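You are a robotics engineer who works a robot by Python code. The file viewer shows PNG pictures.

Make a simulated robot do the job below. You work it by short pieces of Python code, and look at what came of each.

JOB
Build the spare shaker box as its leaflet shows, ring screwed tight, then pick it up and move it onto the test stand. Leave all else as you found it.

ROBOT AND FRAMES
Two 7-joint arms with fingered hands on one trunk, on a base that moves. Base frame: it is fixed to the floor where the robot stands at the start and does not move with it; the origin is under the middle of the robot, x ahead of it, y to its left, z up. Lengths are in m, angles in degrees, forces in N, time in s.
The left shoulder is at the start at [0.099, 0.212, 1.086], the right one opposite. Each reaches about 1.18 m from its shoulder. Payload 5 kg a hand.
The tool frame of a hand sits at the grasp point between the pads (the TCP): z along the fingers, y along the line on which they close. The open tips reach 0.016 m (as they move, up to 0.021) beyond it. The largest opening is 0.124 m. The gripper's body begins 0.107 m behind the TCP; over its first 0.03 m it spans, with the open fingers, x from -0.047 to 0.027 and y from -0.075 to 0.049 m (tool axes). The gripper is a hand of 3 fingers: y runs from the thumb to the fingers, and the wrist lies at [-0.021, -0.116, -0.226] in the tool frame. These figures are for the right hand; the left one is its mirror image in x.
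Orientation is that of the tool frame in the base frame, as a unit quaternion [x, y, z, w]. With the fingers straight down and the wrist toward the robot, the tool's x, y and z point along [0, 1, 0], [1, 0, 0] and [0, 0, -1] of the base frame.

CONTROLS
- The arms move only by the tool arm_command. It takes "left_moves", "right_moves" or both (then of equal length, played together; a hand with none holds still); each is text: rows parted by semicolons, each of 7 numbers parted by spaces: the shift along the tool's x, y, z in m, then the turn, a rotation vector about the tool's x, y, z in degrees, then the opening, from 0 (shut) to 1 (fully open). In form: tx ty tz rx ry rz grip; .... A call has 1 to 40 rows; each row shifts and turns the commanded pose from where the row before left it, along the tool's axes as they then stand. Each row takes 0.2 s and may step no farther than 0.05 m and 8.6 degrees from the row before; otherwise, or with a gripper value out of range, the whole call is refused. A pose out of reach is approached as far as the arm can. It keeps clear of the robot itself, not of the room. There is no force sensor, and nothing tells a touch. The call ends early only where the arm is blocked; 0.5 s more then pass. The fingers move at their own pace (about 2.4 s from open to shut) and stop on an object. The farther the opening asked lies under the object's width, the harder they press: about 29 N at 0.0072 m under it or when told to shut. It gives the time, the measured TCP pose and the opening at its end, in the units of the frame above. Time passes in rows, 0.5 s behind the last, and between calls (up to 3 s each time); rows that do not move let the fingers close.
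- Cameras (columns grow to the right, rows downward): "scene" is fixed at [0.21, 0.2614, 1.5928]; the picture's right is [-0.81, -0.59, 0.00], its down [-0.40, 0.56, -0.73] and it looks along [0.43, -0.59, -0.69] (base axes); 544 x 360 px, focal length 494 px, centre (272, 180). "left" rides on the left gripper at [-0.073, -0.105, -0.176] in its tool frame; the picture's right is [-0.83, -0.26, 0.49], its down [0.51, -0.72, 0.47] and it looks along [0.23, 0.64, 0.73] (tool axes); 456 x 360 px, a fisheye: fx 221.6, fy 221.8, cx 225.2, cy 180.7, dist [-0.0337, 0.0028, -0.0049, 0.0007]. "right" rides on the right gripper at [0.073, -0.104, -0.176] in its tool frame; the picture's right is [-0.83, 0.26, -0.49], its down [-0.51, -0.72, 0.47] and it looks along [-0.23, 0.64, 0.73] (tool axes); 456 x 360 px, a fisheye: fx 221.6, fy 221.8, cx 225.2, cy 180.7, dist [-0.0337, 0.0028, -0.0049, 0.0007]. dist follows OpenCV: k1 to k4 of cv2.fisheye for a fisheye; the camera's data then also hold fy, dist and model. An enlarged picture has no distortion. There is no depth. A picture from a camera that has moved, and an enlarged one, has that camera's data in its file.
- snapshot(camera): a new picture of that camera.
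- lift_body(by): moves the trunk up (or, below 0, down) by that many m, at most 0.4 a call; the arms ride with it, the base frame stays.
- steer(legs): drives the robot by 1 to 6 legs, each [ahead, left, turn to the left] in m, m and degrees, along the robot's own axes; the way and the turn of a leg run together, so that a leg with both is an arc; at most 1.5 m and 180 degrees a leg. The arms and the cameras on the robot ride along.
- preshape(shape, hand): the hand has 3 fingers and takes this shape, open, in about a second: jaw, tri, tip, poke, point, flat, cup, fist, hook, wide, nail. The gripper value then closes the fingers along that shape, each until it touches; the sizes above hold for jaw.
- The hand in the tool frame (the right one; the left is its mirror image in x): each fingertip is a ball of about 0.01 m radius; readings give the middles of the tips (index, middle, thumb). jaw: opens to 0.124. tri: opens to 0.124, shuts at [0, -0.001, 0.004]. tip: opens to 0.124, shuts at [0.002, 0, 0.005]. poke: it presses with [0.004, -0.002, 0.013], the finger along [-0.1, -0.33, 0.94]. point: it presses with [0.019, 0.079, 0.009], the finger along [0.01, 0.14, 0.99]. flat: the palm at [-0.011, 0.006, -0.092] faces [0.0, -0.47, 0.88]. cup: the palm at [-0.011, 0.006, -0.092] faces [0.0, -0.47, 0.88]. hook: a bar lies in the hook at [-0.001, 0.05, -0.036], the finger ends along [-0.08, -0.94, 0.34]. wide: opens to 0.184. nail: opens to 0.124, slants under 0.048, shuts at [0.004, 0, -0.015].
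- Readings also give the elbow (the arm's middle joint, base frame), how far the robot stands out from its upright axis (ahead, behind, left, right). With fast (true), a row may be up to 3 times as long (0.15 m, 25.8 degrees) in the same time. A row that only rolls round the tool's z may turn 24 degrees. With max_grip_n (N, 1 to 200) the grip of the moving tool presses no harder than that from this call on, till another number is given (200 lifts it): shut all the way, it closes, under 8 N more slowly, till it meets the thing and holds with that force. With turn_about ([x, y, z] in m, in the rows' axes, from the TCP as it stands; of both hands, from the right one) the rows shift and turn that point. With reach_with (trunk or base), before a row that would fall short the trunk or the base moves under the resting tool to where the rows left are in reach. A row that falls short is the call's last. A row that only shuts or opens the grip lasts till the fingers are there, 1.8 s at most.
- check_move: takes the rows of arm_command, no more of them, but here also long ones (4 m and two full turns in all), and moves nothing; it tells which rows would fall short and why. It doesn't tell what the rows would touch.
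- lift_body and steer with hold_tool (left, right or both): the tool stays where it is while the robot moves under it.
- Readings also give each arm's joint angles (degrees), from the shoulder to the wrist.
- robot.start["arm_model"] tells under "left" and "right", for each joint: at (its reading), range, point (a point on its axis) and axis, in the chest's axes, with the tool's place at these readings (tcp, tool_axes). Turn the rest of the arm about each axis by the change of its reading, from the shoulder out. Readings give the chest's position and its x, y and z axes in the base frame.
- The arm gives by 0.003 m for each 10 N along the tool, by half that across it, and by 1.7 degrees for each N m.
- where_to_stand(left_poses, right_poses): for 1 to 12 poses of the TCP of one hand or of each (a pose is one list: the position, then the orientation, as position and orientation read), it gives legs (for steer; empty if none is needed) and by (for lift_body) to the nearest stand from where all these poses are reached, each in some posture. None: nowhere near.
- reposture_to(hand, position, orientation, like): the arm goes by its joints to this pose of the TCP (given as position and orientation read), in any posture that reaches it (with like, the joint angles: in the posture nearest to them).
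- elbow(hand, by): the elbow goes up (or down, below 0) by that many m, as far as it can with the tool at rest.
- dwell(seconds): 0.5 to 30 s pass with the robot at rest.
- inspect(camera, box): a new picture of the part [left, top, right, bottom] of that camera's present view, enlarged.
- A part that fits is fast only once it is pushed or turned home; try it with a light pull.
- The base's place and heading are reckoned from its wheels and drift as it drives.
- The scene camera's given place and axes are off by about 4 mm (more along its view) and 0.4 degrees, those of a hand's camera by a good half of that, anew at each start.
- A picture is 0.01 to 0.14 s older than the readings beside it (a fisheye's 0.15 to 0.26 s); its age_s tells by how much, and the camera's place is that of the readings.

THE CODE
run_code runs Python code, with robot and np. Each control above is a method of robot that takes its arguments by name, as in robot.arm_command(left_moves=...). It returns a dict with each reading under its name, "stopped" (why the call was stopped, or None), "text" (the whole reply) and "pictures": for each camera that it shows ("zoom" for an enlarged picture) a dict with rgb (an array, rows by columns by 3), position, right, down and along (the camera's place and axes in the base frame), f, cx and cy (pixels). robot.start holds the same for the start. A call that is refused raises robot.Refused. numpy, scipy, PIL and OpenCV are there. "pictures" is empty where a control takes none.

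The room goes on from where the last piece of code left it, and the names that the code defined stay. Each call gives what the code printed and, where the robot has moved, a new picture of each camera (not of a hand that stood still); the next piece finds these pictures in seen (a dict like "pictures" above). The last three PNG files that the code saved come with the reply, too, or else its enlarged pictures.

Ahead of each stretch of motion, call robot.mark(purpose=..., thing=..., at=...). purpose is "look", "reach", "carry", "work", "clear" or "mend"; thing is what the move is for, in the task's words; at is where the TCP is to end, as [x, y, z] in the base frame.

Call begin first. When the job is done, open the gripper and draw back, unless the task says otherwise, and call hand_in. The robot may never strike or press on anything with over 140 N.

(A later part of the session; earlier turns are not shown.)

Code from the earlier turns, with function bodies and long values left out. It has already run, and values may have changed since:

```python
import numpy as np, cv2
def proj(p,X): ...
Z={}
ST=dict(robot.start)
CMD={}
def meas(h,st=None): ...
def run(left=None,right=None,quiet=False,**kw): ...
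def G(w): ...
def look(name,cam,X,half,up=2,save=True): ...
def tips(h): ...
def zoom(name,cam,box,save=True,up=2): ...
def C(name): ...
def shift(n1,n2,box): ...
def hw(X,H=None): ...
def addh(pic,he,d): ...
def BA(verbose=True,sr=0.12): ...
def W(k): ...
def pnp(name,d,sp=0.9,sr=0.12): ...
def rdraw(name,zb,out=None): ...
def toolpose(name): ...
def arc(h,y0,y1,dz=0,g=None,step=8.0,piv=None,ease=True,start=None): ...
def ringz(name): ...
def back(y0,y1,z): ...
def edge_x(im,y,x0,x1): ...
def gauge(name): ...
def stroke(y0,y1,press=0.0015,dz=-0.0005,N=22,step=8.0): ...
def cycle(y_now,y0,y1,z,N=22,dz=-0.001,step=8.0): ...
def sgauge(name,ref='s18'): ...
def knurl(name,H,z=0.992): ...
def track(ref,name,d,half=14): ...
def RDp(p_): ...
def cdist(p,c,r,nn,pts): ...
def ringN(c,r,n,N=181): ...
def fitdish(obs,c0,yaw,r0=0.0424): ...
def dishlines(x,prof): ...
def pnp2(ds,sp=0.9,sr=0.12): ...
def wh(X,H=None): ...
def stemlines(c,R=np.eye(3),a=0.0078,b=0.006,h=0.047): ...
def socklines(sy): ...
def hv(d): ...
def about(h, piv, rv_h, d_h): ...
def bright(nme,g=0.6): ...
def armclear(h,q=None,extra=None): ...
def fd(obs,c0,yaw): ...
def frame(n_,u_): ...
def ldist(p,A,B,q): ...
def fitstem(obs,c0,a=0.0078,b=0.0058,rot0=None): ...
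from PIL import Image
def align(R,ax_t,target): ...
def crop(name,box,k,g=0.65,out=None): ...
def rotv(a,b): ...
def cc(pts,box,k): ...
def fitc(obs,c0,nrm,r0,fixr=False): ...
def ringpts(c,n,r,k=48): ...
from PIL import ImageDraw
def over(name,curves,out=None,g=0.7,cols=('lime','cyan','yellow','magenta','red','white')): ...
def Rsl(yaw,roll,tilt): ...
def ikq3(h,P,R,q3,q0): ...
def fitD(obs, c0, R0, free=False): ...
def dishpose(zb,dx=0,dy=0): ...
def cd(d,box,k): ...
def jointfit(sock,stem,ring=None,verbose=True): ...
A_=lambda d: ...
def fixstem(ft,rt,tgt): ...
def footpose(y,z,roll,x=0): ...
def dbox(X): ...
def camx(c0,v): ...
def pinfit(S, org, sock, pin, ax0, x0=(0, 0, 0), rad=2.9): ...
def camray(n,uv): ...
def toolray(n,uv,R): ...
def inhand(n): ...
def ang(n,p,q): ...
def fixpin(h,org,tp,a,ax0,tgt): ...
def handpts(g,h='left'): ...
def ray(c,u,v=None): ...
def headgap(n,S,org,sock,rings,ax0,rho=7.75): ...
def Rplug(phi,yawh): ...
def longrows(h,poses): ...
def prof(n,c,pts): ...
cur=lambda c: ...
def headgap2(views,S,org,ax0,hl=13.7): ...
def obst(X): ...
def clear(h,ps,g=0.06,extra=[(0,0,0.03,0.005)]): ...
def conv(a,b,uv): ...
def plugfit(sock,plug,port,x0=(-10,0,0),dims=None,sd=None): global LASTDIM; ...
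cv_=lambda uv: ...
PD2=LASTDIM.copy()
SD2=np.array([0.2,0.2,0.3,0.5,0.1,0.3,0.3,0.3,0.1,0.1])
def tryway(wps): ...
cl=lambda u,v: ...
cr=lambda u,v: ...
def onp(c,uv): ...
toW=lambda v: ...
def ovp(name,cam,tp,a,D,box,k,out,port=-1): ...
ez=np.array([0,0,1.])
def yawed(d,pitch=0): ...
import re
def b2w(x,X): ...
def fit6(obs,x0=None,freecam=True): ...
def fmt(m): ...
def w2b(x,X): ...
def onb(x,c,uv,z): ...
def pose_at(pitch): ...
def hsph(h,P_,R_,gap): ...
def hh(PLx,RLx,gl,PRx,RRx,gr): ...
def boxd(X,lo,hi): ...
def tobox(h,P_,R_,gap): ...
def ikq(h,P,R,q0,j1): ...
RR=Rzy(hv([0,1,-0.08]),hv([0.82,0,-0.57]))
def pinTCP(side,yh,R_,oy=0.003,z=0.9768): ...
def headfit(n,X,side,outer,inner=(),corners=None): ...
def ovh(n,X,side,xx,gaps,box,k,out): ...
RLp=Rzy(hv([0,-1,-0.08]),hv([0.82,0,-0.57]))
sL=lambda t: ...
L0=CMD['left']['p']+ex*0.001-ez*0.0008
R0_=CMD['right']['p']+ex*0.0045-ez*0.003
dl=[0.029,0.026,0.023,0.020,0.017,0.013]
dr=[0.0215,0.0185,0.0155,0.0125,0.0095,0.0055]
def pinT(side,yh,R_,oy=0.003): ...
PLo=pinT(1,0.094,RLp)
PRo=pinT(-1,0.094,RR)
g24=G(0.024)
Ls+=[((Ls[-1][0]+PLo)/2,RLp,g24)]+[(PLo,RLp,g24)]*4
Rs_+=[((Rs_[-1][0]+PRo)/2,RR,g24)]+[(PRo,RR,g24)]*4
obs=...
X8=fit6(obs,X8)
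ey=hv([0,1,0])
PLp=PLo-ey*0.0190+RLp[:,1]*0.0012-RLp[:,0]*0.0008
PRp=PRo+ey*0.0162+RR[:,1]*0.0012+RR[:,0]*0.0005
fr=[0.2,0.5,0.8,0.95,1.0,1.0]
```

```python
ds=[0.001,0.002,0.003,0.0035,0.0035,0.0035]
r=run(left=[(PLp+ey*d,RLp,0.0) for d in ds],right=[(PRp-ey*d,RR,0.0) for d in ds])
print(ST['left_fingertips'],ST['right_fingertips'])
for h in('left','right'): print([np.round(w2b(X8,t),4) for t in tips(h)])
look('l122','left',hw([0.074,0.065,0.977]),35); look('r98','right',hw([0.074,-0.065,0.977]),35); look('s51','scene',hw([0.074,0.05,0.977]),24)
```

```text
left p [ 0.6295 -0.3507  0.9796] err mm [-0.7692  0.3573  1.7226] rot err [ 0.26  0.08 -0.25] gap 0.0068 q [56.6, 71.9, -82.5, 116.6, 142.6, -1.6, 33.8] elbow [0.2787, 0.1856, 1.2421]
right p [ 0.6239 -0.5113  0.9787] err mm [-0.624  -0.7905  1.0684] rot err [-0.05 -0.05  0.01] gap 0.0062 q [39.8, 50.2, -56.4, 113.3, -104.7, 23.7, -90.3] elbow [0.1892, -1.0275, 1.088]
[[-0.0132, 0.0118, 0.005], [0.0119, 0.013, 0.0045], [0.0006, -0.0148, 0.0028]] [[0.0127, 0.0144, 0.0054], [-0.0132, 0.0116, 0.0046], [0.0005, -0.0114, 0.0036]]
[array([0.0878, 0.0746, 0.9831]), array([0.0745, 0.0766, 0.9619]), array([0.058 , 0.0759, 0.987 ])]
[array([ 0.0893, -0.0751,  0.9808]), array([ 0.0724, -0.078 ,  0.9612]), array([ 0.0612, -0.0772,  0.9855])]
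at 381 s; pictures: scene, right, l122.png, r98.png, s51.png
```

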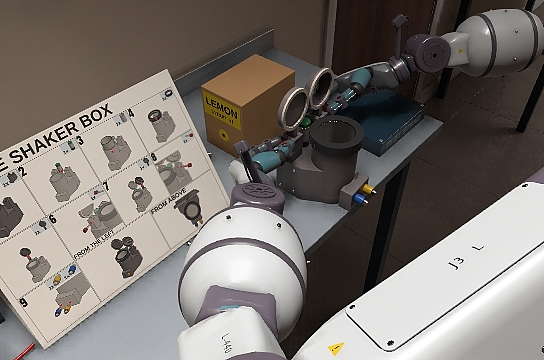

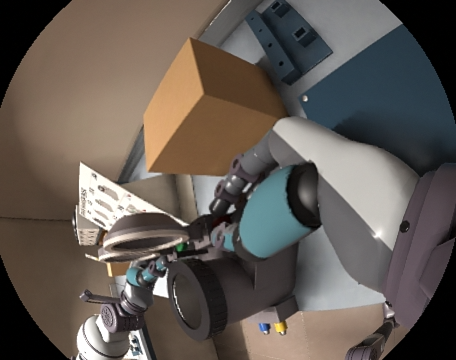

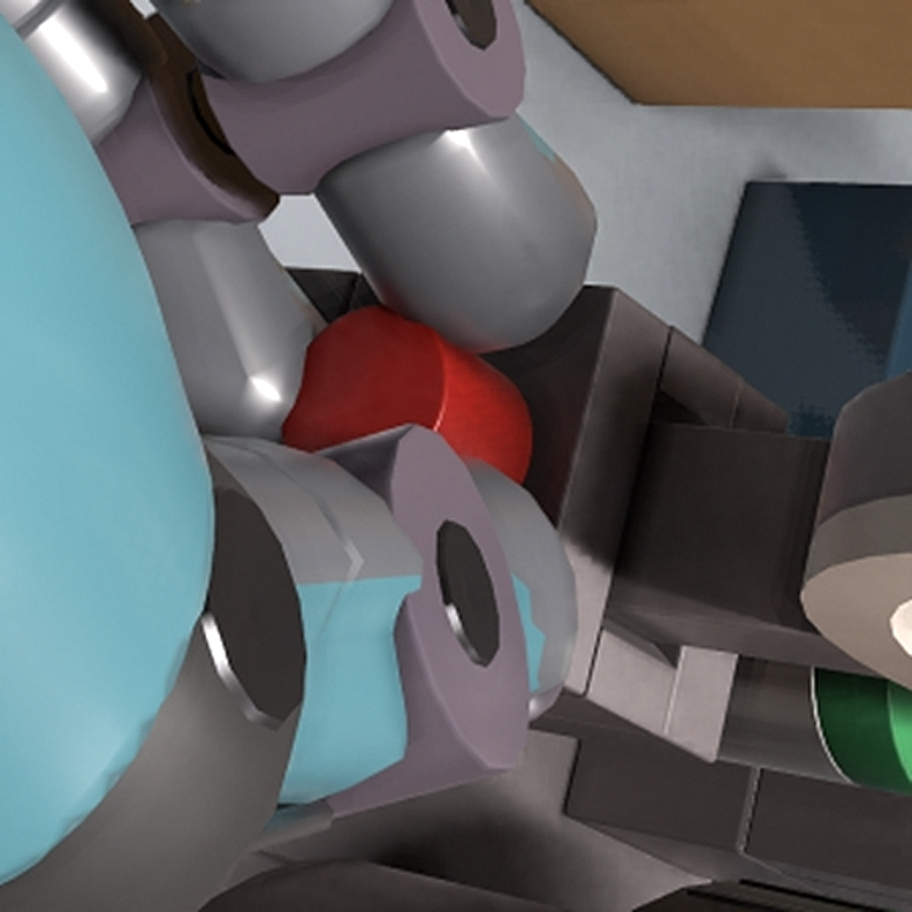

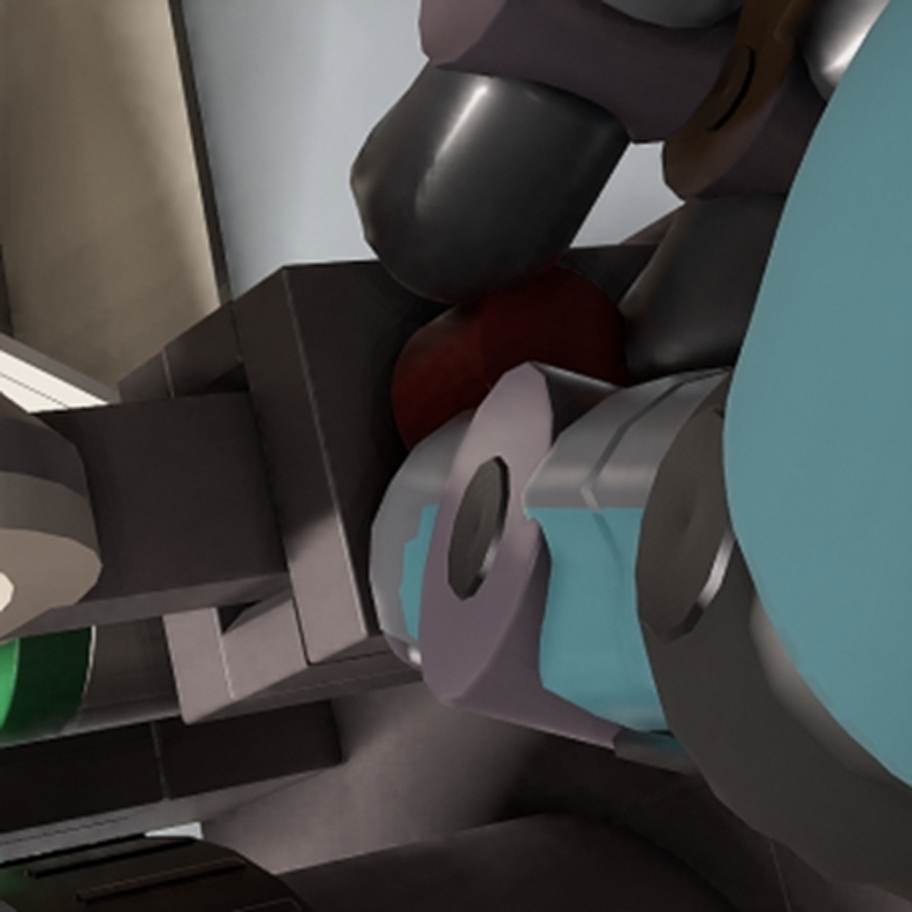

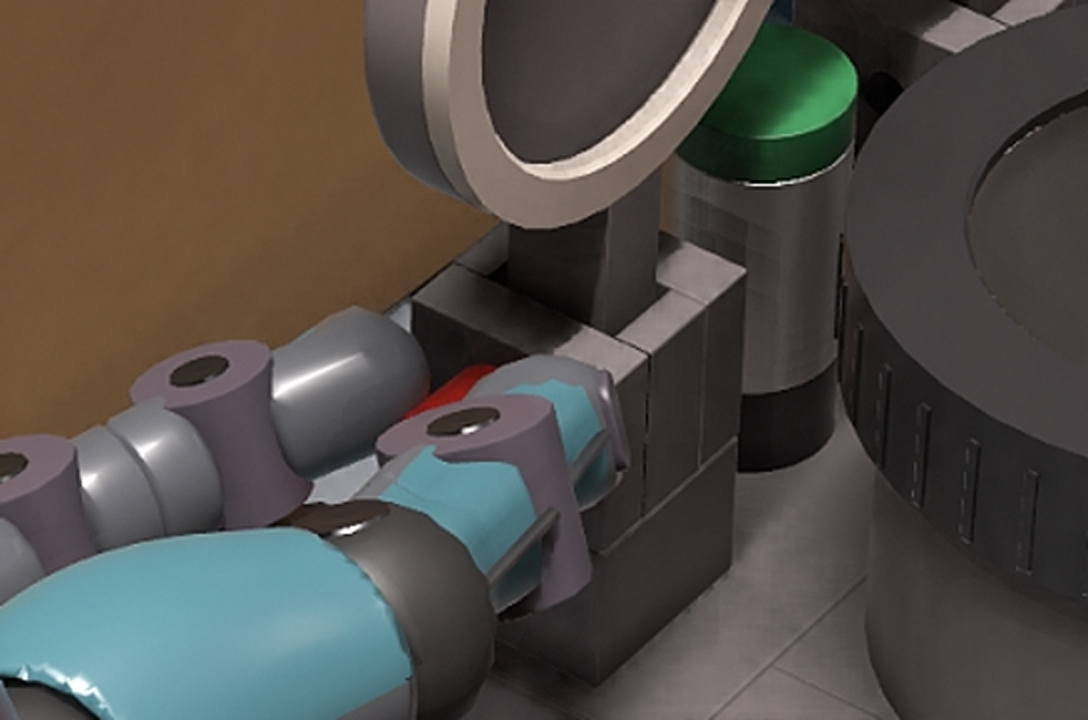

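```python
robot.mark(purpose='mend',thing='slide the red pins home again',at=[float(v) for v in PRp])
def stepR(d,nm,dl=0.0035):
    r=run(left=[(PLp+ey*dl,RLp,0.0)]*3,right=[(PRp+ey*d,RR,0.0)]*3,max_grip_n=12,quiet=True)
    print(d,'errL',np.round((meas('left')[0]-CMD['left']['p'])*1000,1),'errR',np.round((meas('right')[0]-CMD['right']['p'])*1000,1),'R y',round(wh(meas('right')[0])[1],4),'L y',round(wh(meas('left')[0])[1],4))
    look('r'+nm,'right',hw([0.074,-0.065,0.977]),35,save=False); look('s'+nm,'scene',hw([0.074,0.05,0.977]),24,save=False)
stepR(-0.0015,'p1')
def panel(ns,out='/tmp/cmp.png'):
    im=Image.new('RGB',(450*len(ns),900))
    for i,(rn,sn) in enumerate(ns):
        im.paste(Image.fromarray((255*(C(rn)['rgb']/255.)**0.55).astype('uint8')).crop((200,230,650,680)),(450*i,0))
        im.paste(Image.fromarray((255*(C(sn)['rgb']/255.)**0.7).astype('uint8')).crop((480,0,930,450)),(450*i,450))
    im.save(out)
panel([('r97','s50'),('r98','s51'),('rp1','sp1')])
```

```text
-0.0015 errL [-0.8  0.6  1.8] errR [ 0.2 -0.9  1.4] R y -0.0795 L y 0.0794
at 382 s; pictures: scene, cmp.png
```

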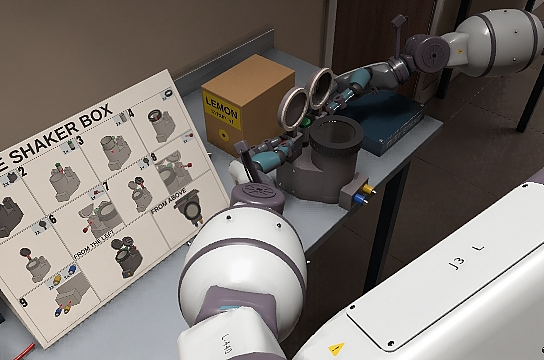

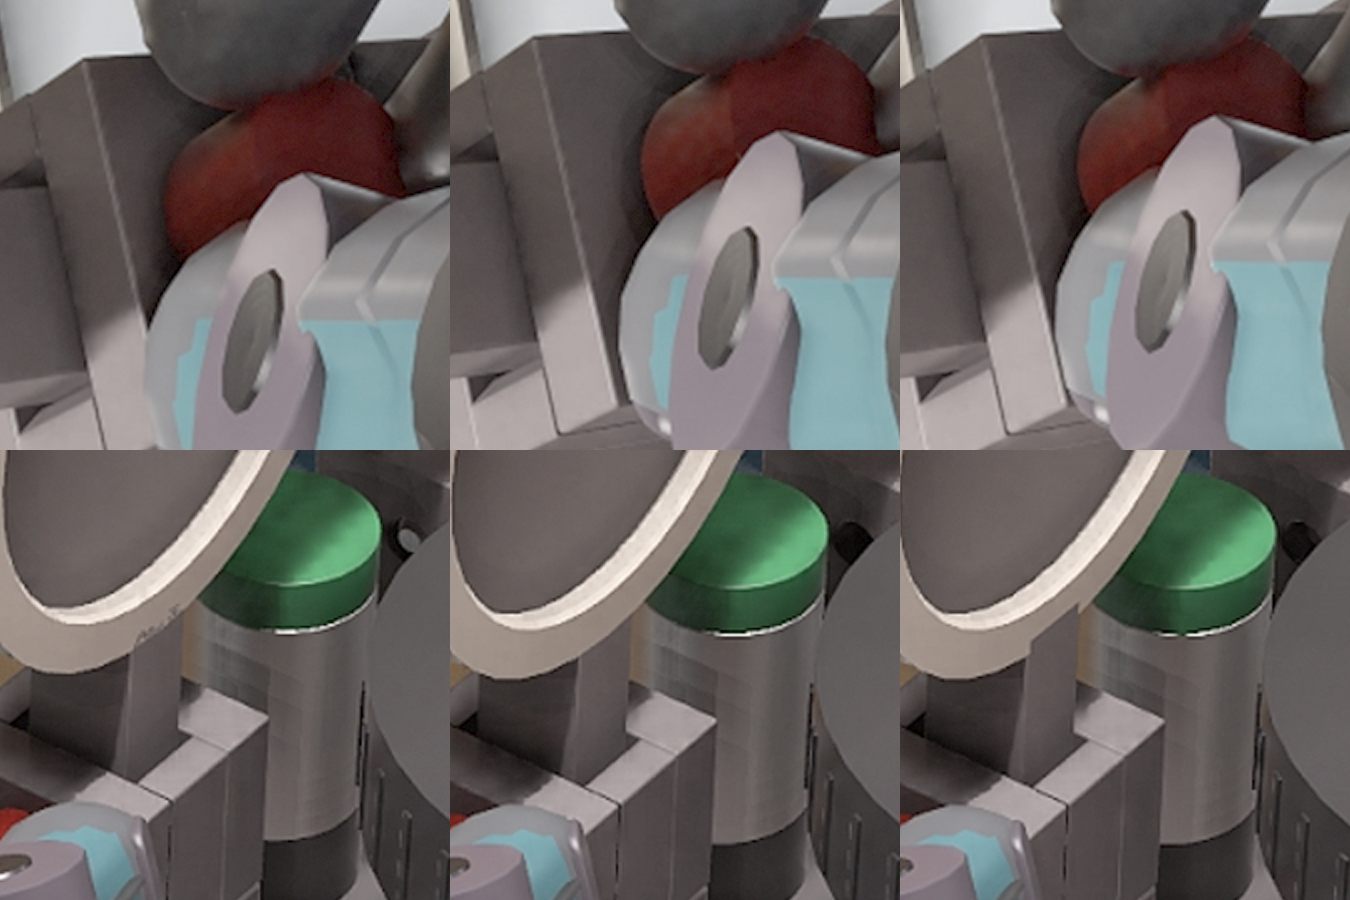

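```python
stepR(0.0003,'p2'); stepR(0.0021,'p3')
panel([('rp1','sp1'),('rp2','sp2'),('rp3','sp3')])
```

```text
0.0003 errL [-0.7  0.6  1.8] errR [-0.3  0.1  0.6] R y -0.0768 L y 0.0794
0.0021 errL [-0.7  0.7  1.8] errR [-0.6 -0.2  0.2] R y -0.0753 L y 0.0795
at 383 s; pictures: scene, right, cmp.png
```

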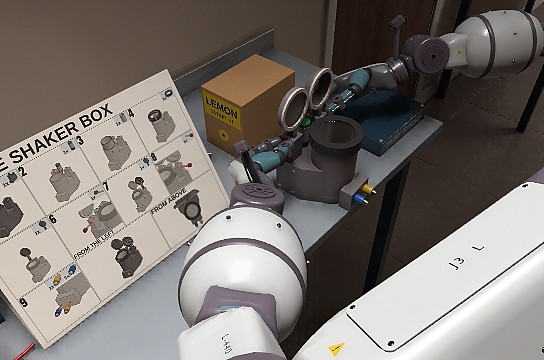

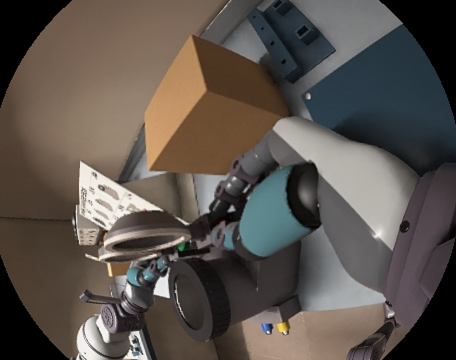

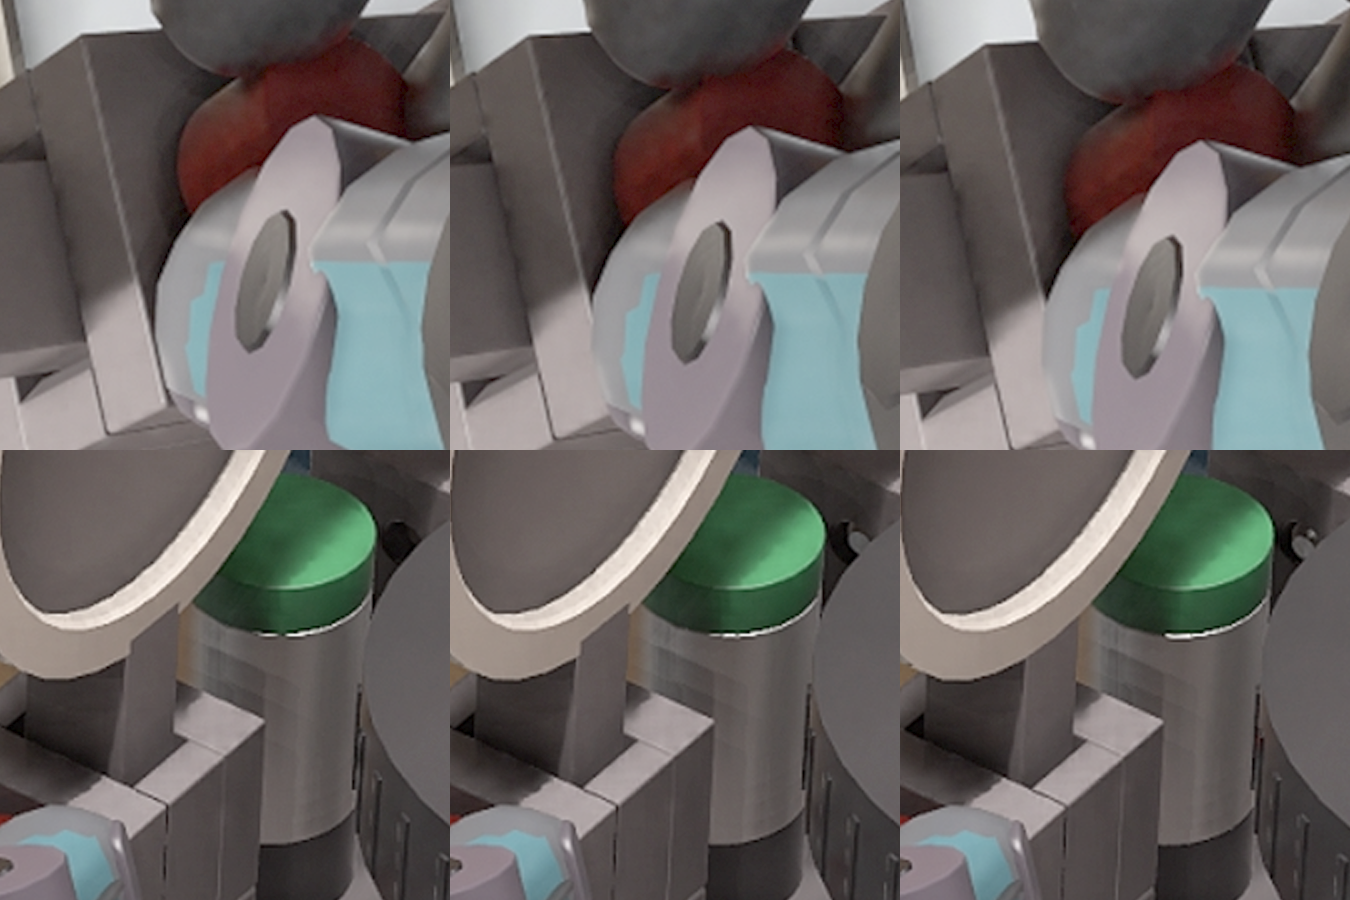

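```python
import linecache
ks=sorted([k for k in linecache.cache if str(k).startswith('code')],key=lambda s:int(s[4:]))
print(len(ks))
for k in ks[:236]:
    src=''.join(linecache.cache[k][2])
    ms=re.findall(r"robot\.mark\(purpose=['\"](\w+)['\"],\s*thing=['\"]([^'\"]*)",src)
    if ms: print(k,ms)
```

```text
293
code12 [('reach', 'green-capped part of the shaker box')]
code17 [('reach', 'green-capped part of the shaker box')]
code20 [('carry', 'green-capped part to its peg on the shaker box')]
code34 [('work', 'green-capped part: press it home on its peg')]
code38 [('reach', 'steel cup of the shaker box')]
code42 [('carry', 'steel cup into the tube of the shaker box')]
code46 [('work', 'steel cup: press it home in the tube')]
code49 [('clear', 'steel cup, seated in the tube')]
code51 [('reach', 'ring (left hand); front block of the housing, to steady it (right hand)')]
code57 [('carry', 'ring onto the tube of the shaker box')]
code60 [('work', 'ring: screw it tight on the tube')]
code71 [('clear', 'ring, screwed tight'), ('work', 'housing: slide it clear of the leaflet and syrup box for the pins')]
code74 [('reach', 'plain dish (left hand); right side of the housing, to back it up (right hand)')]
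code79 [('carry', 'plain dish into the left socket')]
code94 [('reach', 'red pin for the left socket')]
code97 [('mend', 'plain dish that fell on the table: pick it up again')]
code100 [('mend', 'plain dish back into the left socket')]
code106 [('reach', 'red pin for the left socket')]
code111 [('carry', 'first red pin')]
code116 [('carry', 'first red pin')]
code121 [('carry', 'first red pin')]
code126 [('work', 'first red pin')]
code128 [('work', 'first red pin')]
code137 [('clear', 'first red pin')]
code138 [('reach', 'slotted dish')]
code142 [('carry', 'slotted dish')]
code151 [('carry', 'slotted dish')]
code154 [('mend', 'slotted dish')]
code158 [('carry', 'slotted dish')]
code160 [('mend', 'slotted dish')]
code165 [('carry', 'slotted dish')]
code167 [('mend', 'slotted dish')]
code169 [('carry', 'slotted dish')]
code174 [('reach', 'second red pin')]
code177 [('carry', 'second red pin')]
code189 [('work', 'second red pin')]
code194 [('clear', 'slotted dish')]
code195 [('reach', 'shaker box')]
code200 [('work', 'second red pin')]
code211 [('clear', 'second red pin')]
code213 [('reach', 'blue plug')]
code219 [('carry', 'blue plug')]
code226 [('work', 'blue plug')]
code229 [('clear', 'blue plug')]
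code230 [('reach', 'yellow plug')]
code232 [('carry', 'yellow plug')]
at 383 s; pictures: none, as the robot has not moved
```

```python
im=Image.new('RGB',(1500,1000))
for i,n in enumerate(['s6','s7','s8']):
    t=Image.fromarray((255*(Z[n]['rgb']/255.)**0.7).astype('uint8')); t=t.crop((300,100,800,600)); ImageDraw.Draw(t).text((5,5),n,fill='yellow'); im.paste(t,(500*i,0))
for i,n in enumerate(['l93','l94','l95','l96']):
    t=Image.fromarray((255*(Z[n]['rgb']/255.)**0.7).astype('uint8')); t=t.crop((200,350,575,850)); ImageDraw.Draw(t).text((5,5),n,fill='yellow'); im.paste(t,(375*i,500))
    print(n,np.round(Z[n]['hands']['right'][0],4),np.round(Z[n]['hands']['left'][0],4))
print('l92',np.round(Z['l92']['hands']['right'][0],4),np.round(Z['l92']['hands']['left'][0],4))
im.save('/tmp/cmp.png'); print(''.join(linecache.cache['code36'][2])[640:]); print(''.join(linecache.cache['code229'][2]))
```

```text
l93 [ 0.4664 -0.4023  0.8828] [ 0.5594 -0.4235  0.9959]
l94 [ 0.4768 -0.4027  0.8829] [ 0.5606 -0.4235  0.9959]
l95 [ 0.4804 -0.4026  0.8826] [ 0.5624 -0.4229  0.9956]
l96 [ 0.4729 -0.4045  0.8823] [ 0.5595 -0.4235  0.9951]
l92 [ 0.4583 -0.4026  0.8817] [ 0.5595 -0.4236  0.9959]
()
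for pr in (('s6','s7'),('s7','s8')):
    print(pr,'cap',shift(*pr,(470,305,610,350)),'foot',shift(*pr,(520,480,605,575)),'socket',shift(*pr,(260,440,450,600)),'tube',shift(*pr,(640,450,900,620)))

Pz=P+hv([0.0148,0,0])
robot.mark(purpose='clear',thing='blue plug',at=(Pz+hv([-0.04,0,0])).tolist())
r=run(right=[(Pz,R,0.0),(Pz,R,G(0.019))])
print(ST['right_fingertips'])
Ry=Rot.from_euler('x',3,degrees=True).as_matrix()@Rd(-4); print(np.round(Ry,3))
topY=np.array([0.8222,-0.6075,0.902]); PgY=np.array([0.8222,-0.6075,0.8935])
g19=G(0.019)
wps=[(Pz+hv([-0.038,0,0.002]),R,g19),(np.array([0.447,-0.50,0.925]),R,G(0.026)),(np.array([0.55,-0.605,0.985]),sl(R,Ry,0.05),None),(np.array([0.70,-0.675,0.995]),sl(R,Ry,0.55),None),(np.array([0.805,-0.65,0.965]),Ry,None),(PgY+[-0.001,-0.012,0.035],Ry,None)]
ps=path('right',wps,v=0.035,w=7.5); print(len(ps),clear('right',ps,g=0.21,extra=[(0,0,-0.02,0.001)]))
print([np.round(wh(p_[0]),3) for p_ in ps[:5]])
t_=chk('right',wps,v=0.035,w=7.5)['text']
at 383 s; pictures: cmp.png
```

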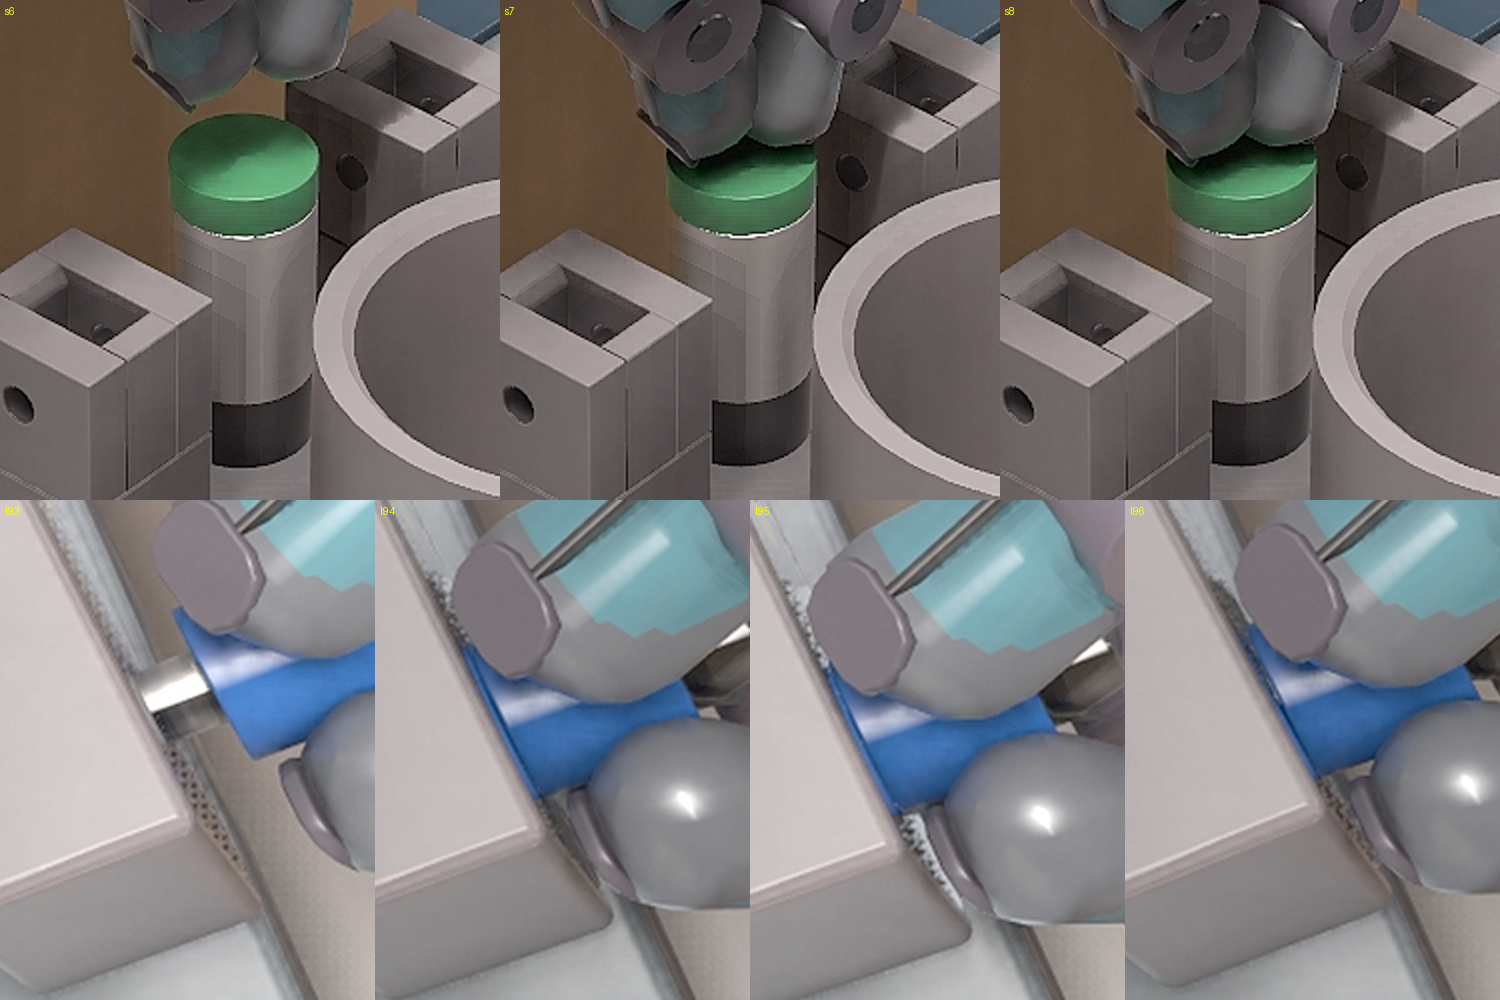

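```python
Xp=hw([-0.078,0,0.879])
look('l123','left',Xp,26); look('r99','right',Xp,26); look('s52','scene',Xp,22)
for n in('l123','r99','s52'):
    Image.fromarray((255*(C(n)['rgb']/255.)**0.65).astype('uint8')).save(f'/tmp/{n}.png')
```

```text
at 383 s; pictures: l123.png, r99.png, s52.png
```

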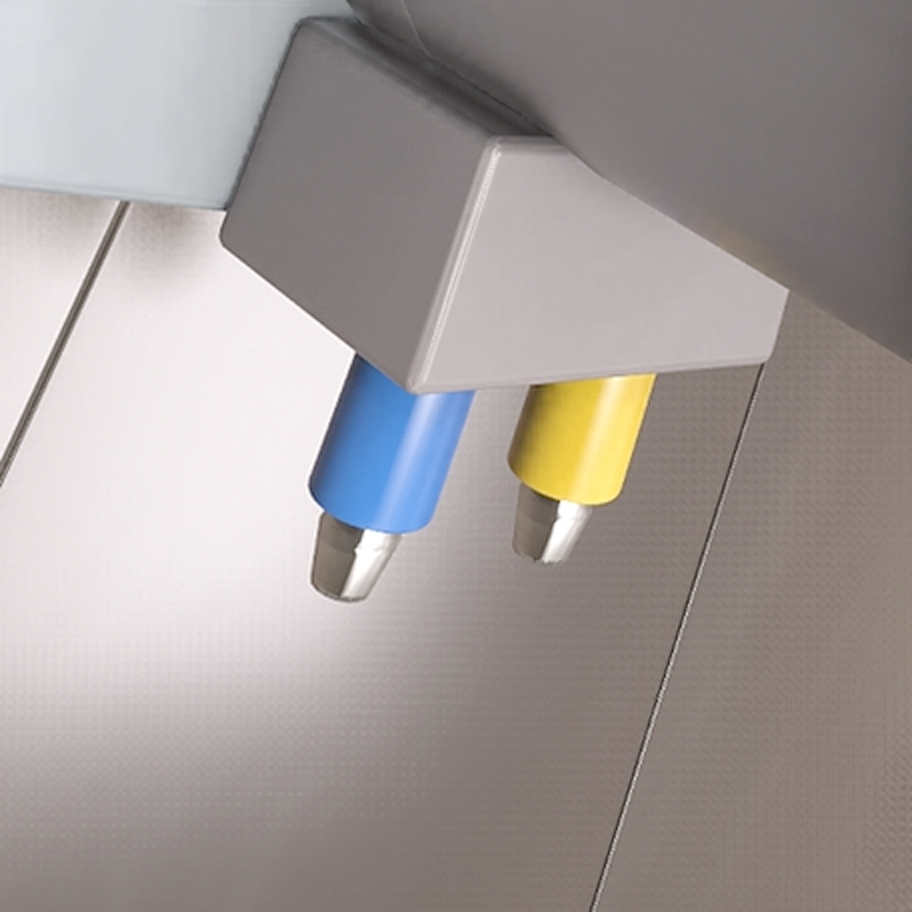

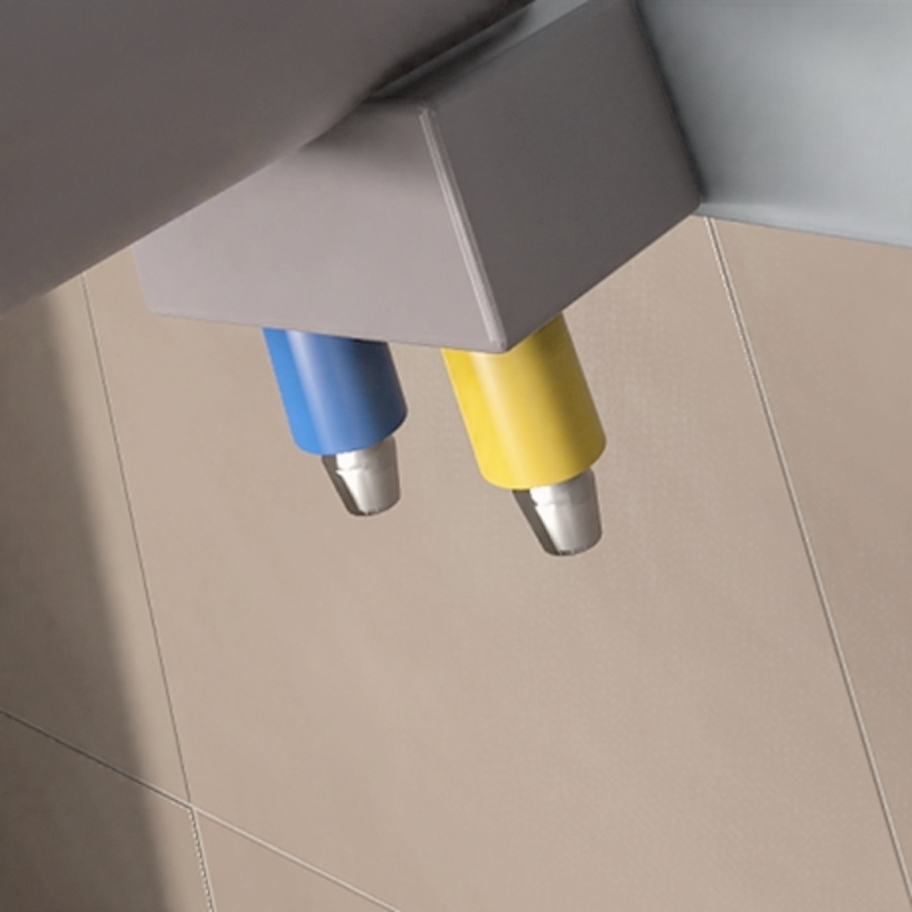

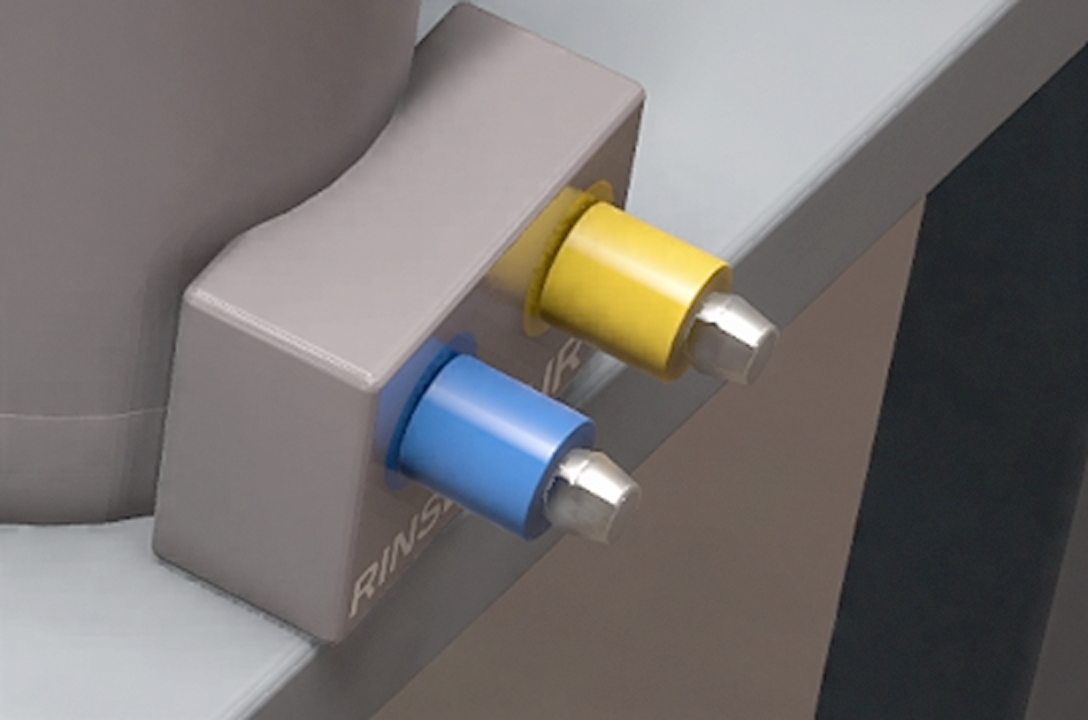

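```python
sockP={'l123':{'top+':(413,391),'top-':(768,360),'bot+':(220,240),'back+':(497,138),'bb+':(298,17)},
'r99':{'top-':(504,351),'top+':(150,311),'bot-':(701,206),'back-':(427,102)},
's52':{'top+':(372,385),'top-':(646,94),'back+':(186,293),'back-':(462,2),'bot+':(335,644),'bb+':(152,550)}}
pb={'l123':{('sil','b'):[(355,354),(309,484),(476,391),(434,514)],('ring','rear'):[(380,532),(330,517),(415,529)]},
'r99':{('sil','b'):[(263,328),(295,439),(388,342),(408,409)],('ring','rear'):[(330,455),(375,446)]},
's52':{('sil','b'):[(463,353),(585,416),(410,475),(525,538)],('ring','front'):[(401,450),(415,400),(440,366)],('ring','rear'):[(523,520),(535,475),(560,435)],('c','nip'):(623,513)}}
py_={'l123':{('sil','b'):[(531,385),(508,461),(657,373),(623,489)],('ring','rear'):[(575,504),(530,488),(605,502)]},
'r99':{('sil','b'):[(441,349),(480,470),(563,314),(606,440)],('ring','rear'):[(515,488),(570,478)]},
's52':{('sil','b'):[(602,201),(722,262),(550,321),(665,380)],('ring','front'):[(541,298),(555,250),(580,215)],('ring','rear'):[(664,362),(675,320),(700,280)],('c','nip'):(762,357)}}
for pl_,pt_ in((pb,1),(py_,-1)):
    o_=plugfit2(sockP,pl_,pt_,(11,0,0),dims=PD2,sd=SD2); D=o_[3]; print('front centre',np.round(o_[0]-o_[1]*D[5],2),'rear',np.round(o_[0]-o_[1]*(D[5]+D[6]),2))
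```

```text
tip [11.44 -0.57 -0.46] ang [-1.17 -0.46] sd [0.32 0.2  0.25 0.35 0.37] dims [ 32.93  16.98 -28.71  27.19  16.98  12.11  17.89   9.2    3.72   8.29] rms 0.152 max 0.57
cams [-1.46 -3.21 -6.22 -0.37 -0.12 -0.2  -3.57  1.06 -0.97 -0.2  -0.1  -0.3  -3.84 -1.73 -1.03 -0.04 -0.23  0.14]
front centre [-0.67 -0.32 -0.37] rear [-18.56   0.05  -0.22]
tip [11.46 -0.34 -0.11] ang [-0.31  0.1 ] sd [0.32 0.19 0.24 0.32 0.34] dims [ 32.95  16.98 -28.72  27.17  16.98  12.11  17.81   9.32   3.72   8.3 ] rms 0.147 max 0.4
cams [-2.5  -2.47 -6.28 -0.45 -0.22 -0.02 -3.32  1.44 -0.64 -0.3  -0.05 -0.28 -1.73 -2.66  0.48  0.08 -0.17  0.03]
front centre [-0.65 -0.28 -0.13] rear [-18.46  -0.18  -0.16]
at 383 s; pictures: none, as the robot has not moved
```

```python
im=Image.new('RGB',(1440,1000))
def pz(n,box,pos,k,g=0.55):
    t=Image.fromarray((255*(C(n)['rgb']/255.)**g).astype('uint8')).crop(box); t=t.resize((t.width*k,t.height*k),Image.BICUBIC); ImageDraw.Draw(t).text((5,5),n,fill='yellow'); im.paste(t,pos)
pz('s43',(280,280,400,400),(0,0),4); pz('l112',(140,490,260,610),(480,0),4); pz('s37',(440,260,680,500),(960,0),2)
for i,n in enumerate(['s47','s48','s49','s50','sp2','sp3']):
    pz(n,(845,35,925,125),(240*i,520),3,0.45)
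im.save('/tmp/cmp.png')
```

```text
at 383 s; pictures: cmp.png
```

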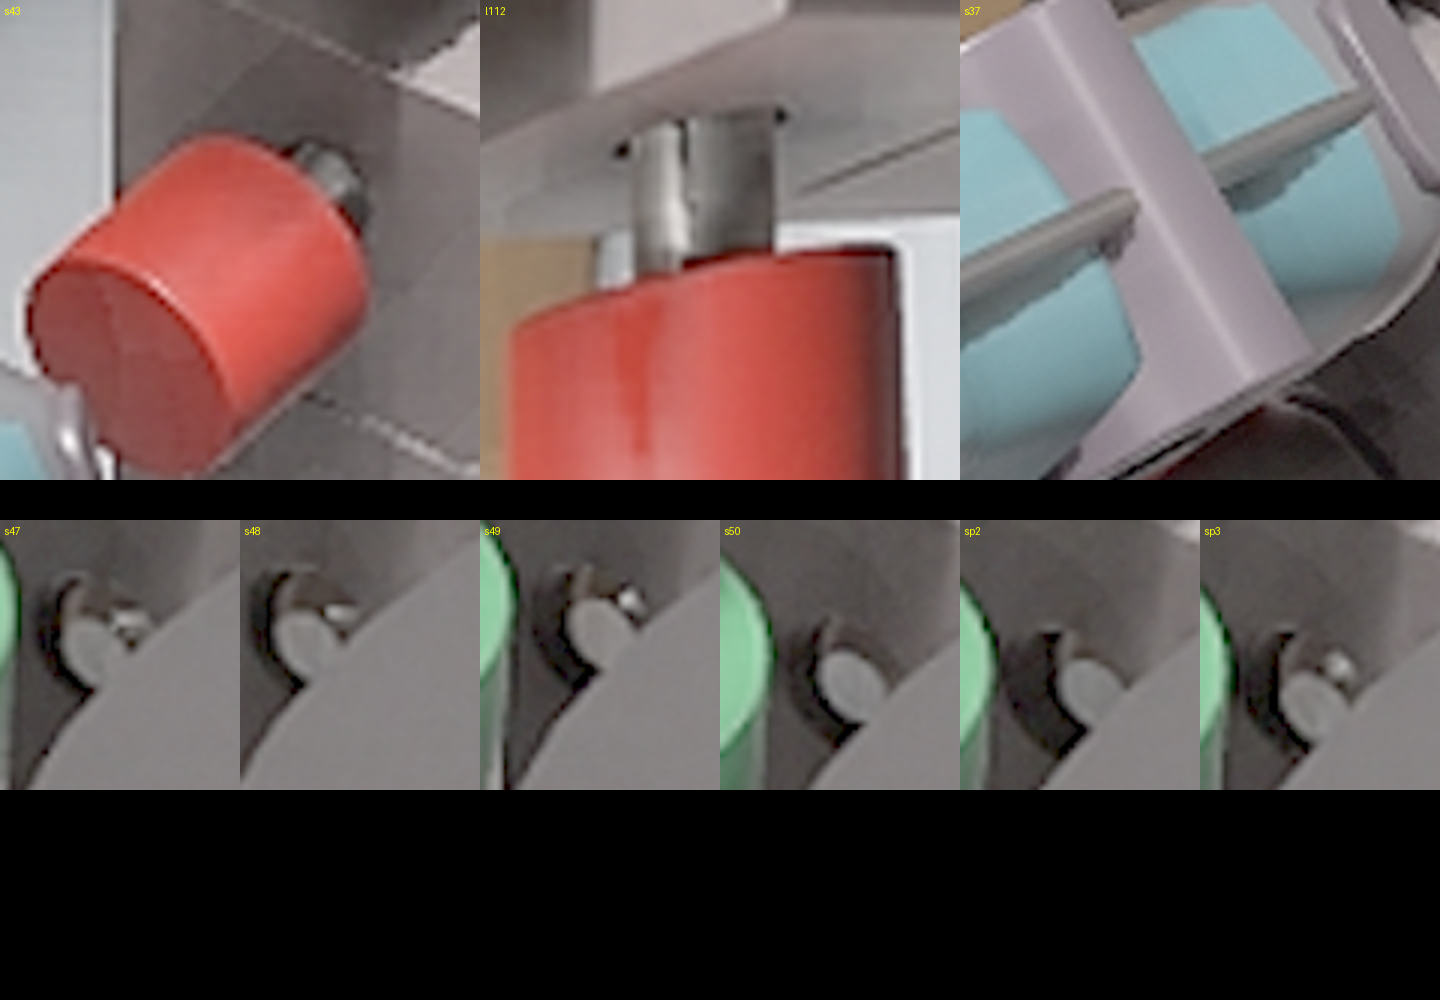

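```python
def edgepos(n,ref):
    # sub-pixel place of the head's inner rim along the pin axis, against the block's corners
    sb,_=shift(ref,n,(560,300,760,400)); 
    return sb
yax=proj(C('s47'),b2w(X8,[0.074,0.061,0.976]))-proj(C('s47'),b2w(X8,[0.074,0.060,0.976])); print('px/mm',yax)
for a_,b_ in (('s47','s48'),('s47','s49')):
    sb=shift(a_,b_,(600,220,745,345))[0]; sh=shift(a_,b_,(462,338,512,372)); print(a_,b_,'block',sb,'head',sh,'rel mm',(np.array(sh[0])-sb)@yax/(yax@yax))
for a_,b_ in (('s50','s51'),('s50','sp3')):
    sb=shift(a_,b_,(620,225,750,330))[0]; sh=shift(a_,b_,(445,350,500,385)); print(a_,b_,'block',sb,'head',sh,'rel mm',(np.array(sh[0])-sb)@yax/(yax@yax))
zoom('l124','left',[55,35,131,105]); zoom('l125','left',[120,0,196,70]); zoom('s53','scene',[95,225,165,285])
```

```text
px/mm [-4.5291  3.79  ]
s47 s48 block [-9.54 -2.9 ] head (array([-11.12,  -3.94]), 0.975) rel mm 0.09216205073562189
s47 s49 block [ 4.68 -3.13] head (array([ 2.56, -0.92]), 0.971) rel mm 0.5154569739253285
s50 s51 block [-1.73  3.25] head (array([-14.25,   4.71]), 0.932) rel mm 1.7844869831680366
s50 sp3 block [-5.22  4.7 ] head (array([-14.29,   0.85]), 0.892) rel mm 0.7594468784431997
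at 383 s; pictures: l124.png, l125.png, s53.png
```

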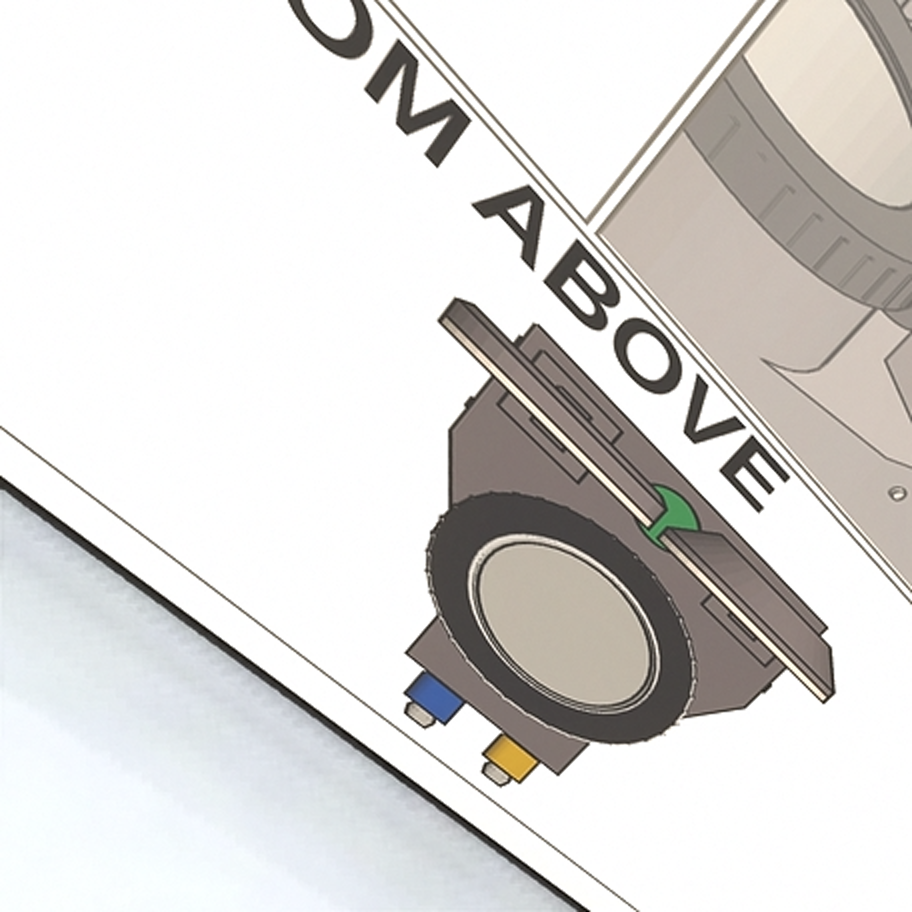

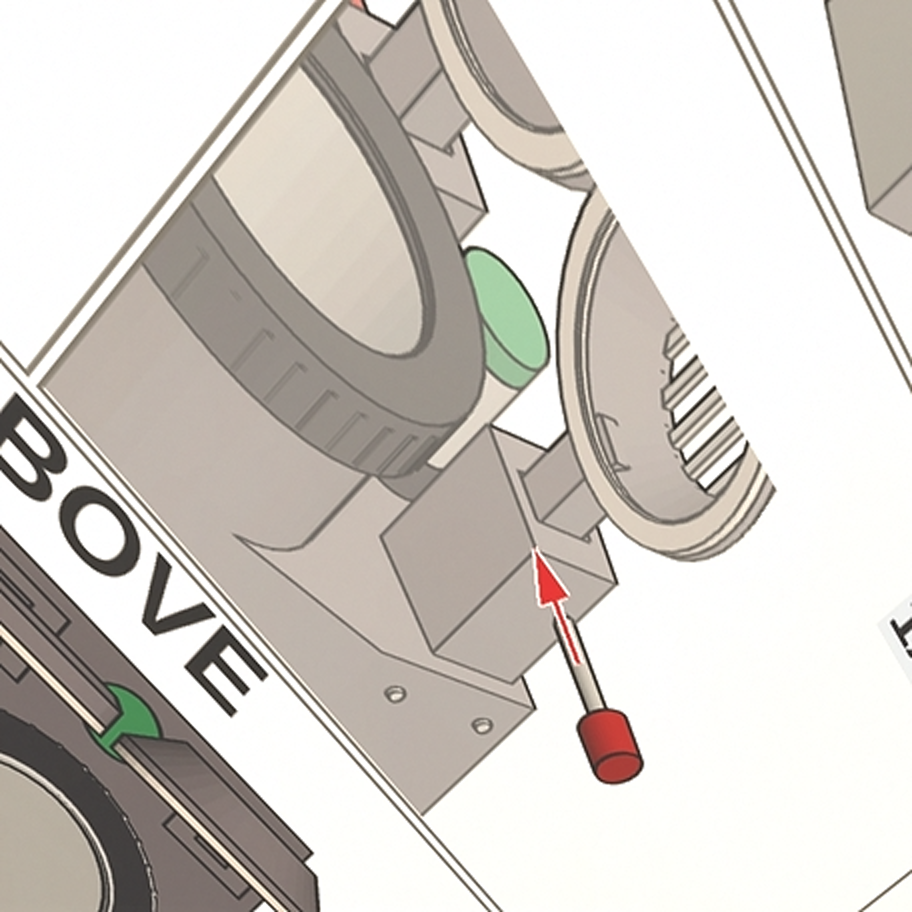

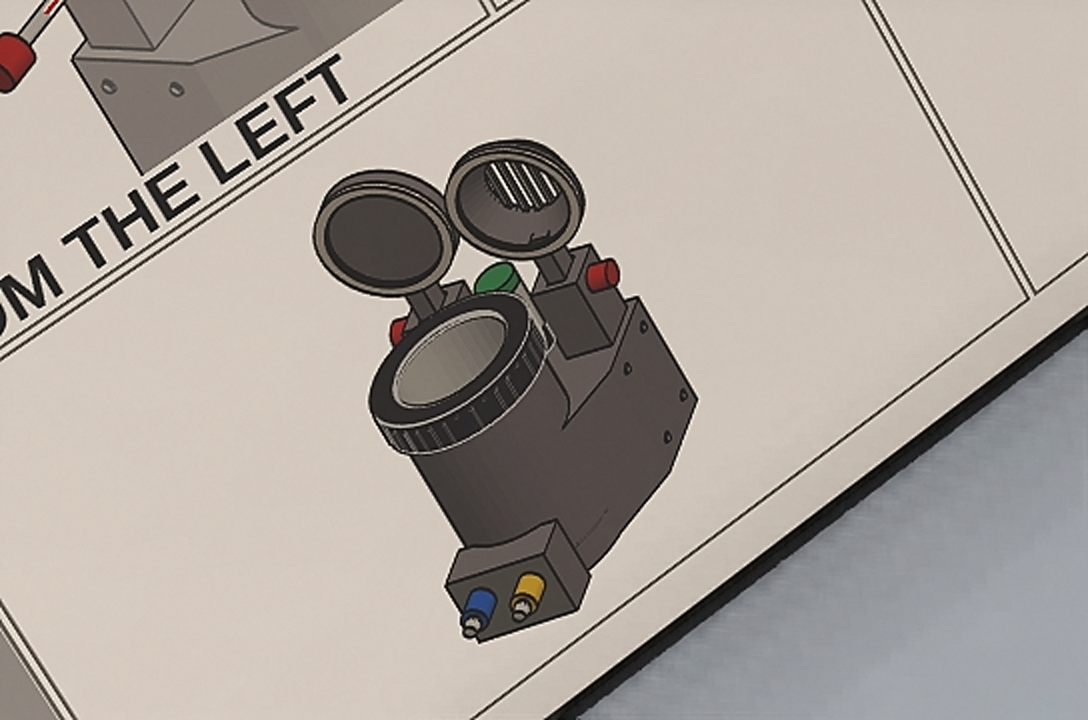

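```python
PLc,PRc=CMD['left']['p'].copy(),CMD['right']['p'].copy()
robot.mark(purpose='mend',thing='press both red pins home, hand against hand',at=[float(v) for v in PLc])
r=run(left=[(PLc,RLp,G(0.022))],right=[(PRc,RR,G(0.022))],quiet=True,max_grip_n=29)
HP=np.array([0.5548,-0.4262,-2.2]); ex=hv([1,0,0]); ey=hv([0,1,0])
# thumb tips on the heads' middles, as in the press before
PLb=hw([0.0741,0.099,0.9757])+RLp[:,1]*0.002-ez*0.0012; PRb=hw([0.0741,-0.099,0.9757])+RR[:,1]*0.003-ez*0.0008
print(PLb,L0-ey*0.009,PRb,R0_+ey*0.003)
fr=[0.25,0.6,0.9,1.0]
Ls=[(PLc+ey*((PLb-PLc)@ey)*f_,RLp,G(0.022)) for f_ in fr]+[(PLb,RLp,0.0),(PLb,RLp,0.0),(PLb,RLp,0.0)]
Rs_=[(PRc+ey*((PRb-PRc)@ey)*f_,RR,G(0.022)) for f_ in fr]+[(PRb,RR,0.0),(PRb,RR,0.0),(PRb,RR,0.0)]
r=run(left=Ls,right=Rs_)
for h in('left','right'): print([np.round(wh(t),4) for t in tips(h)])
look('l126','left',hw([0.074,0.065,0.977]),35); look('r100','right',hw([0.074,-0.065,0.977]),35); look('s54','scene',hw([0.074,0.05,0.977]),24)
```

```text
[ 0.6343 -0.33    0.9734] [ 0.6316 -0.3307  0.9749] [ 0.6275 -0.5281  0.9732] [ 0.6301 -0.5267  0.9749]
left p [ 0.6334 -0.3291  0.9752] err mm [-0.8906  0.9439  1.8355] rot err [ 0.27 -0.14 -0.26] gap 0.0003 q [48.9, 72.8, -73.9, 115.0, 143.4, -5.2, 31.7] elbow [0.2641, 0.189, 1.2327]
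right p [ 0.6259 -0.528   0.9741] err mm [-1.6093  0.1336  0.9032] rot err [-0.06  0.1   0.  ] gap 0.0 q [39.9, 51.6, -56.5, 112.2, -99.1, 22.9, -95.6] elbow [0.1858, -1.0352, 1.094]
[array([0.0873, 0.0949, 0.9807]), array([0.075 , 0.0973, 0.961 ]), array([0.0652, 0.0958, 0.9811])]
[array([ 0.0878, -0.0935,  0.9792]), array([ 0.0734, -0.0947,  0.9592]), array([ 0.0669, -0.0951,  0.9792])]
at 387 s; pictures: scene, right, left, l126.png, r100.png, s54.png
```

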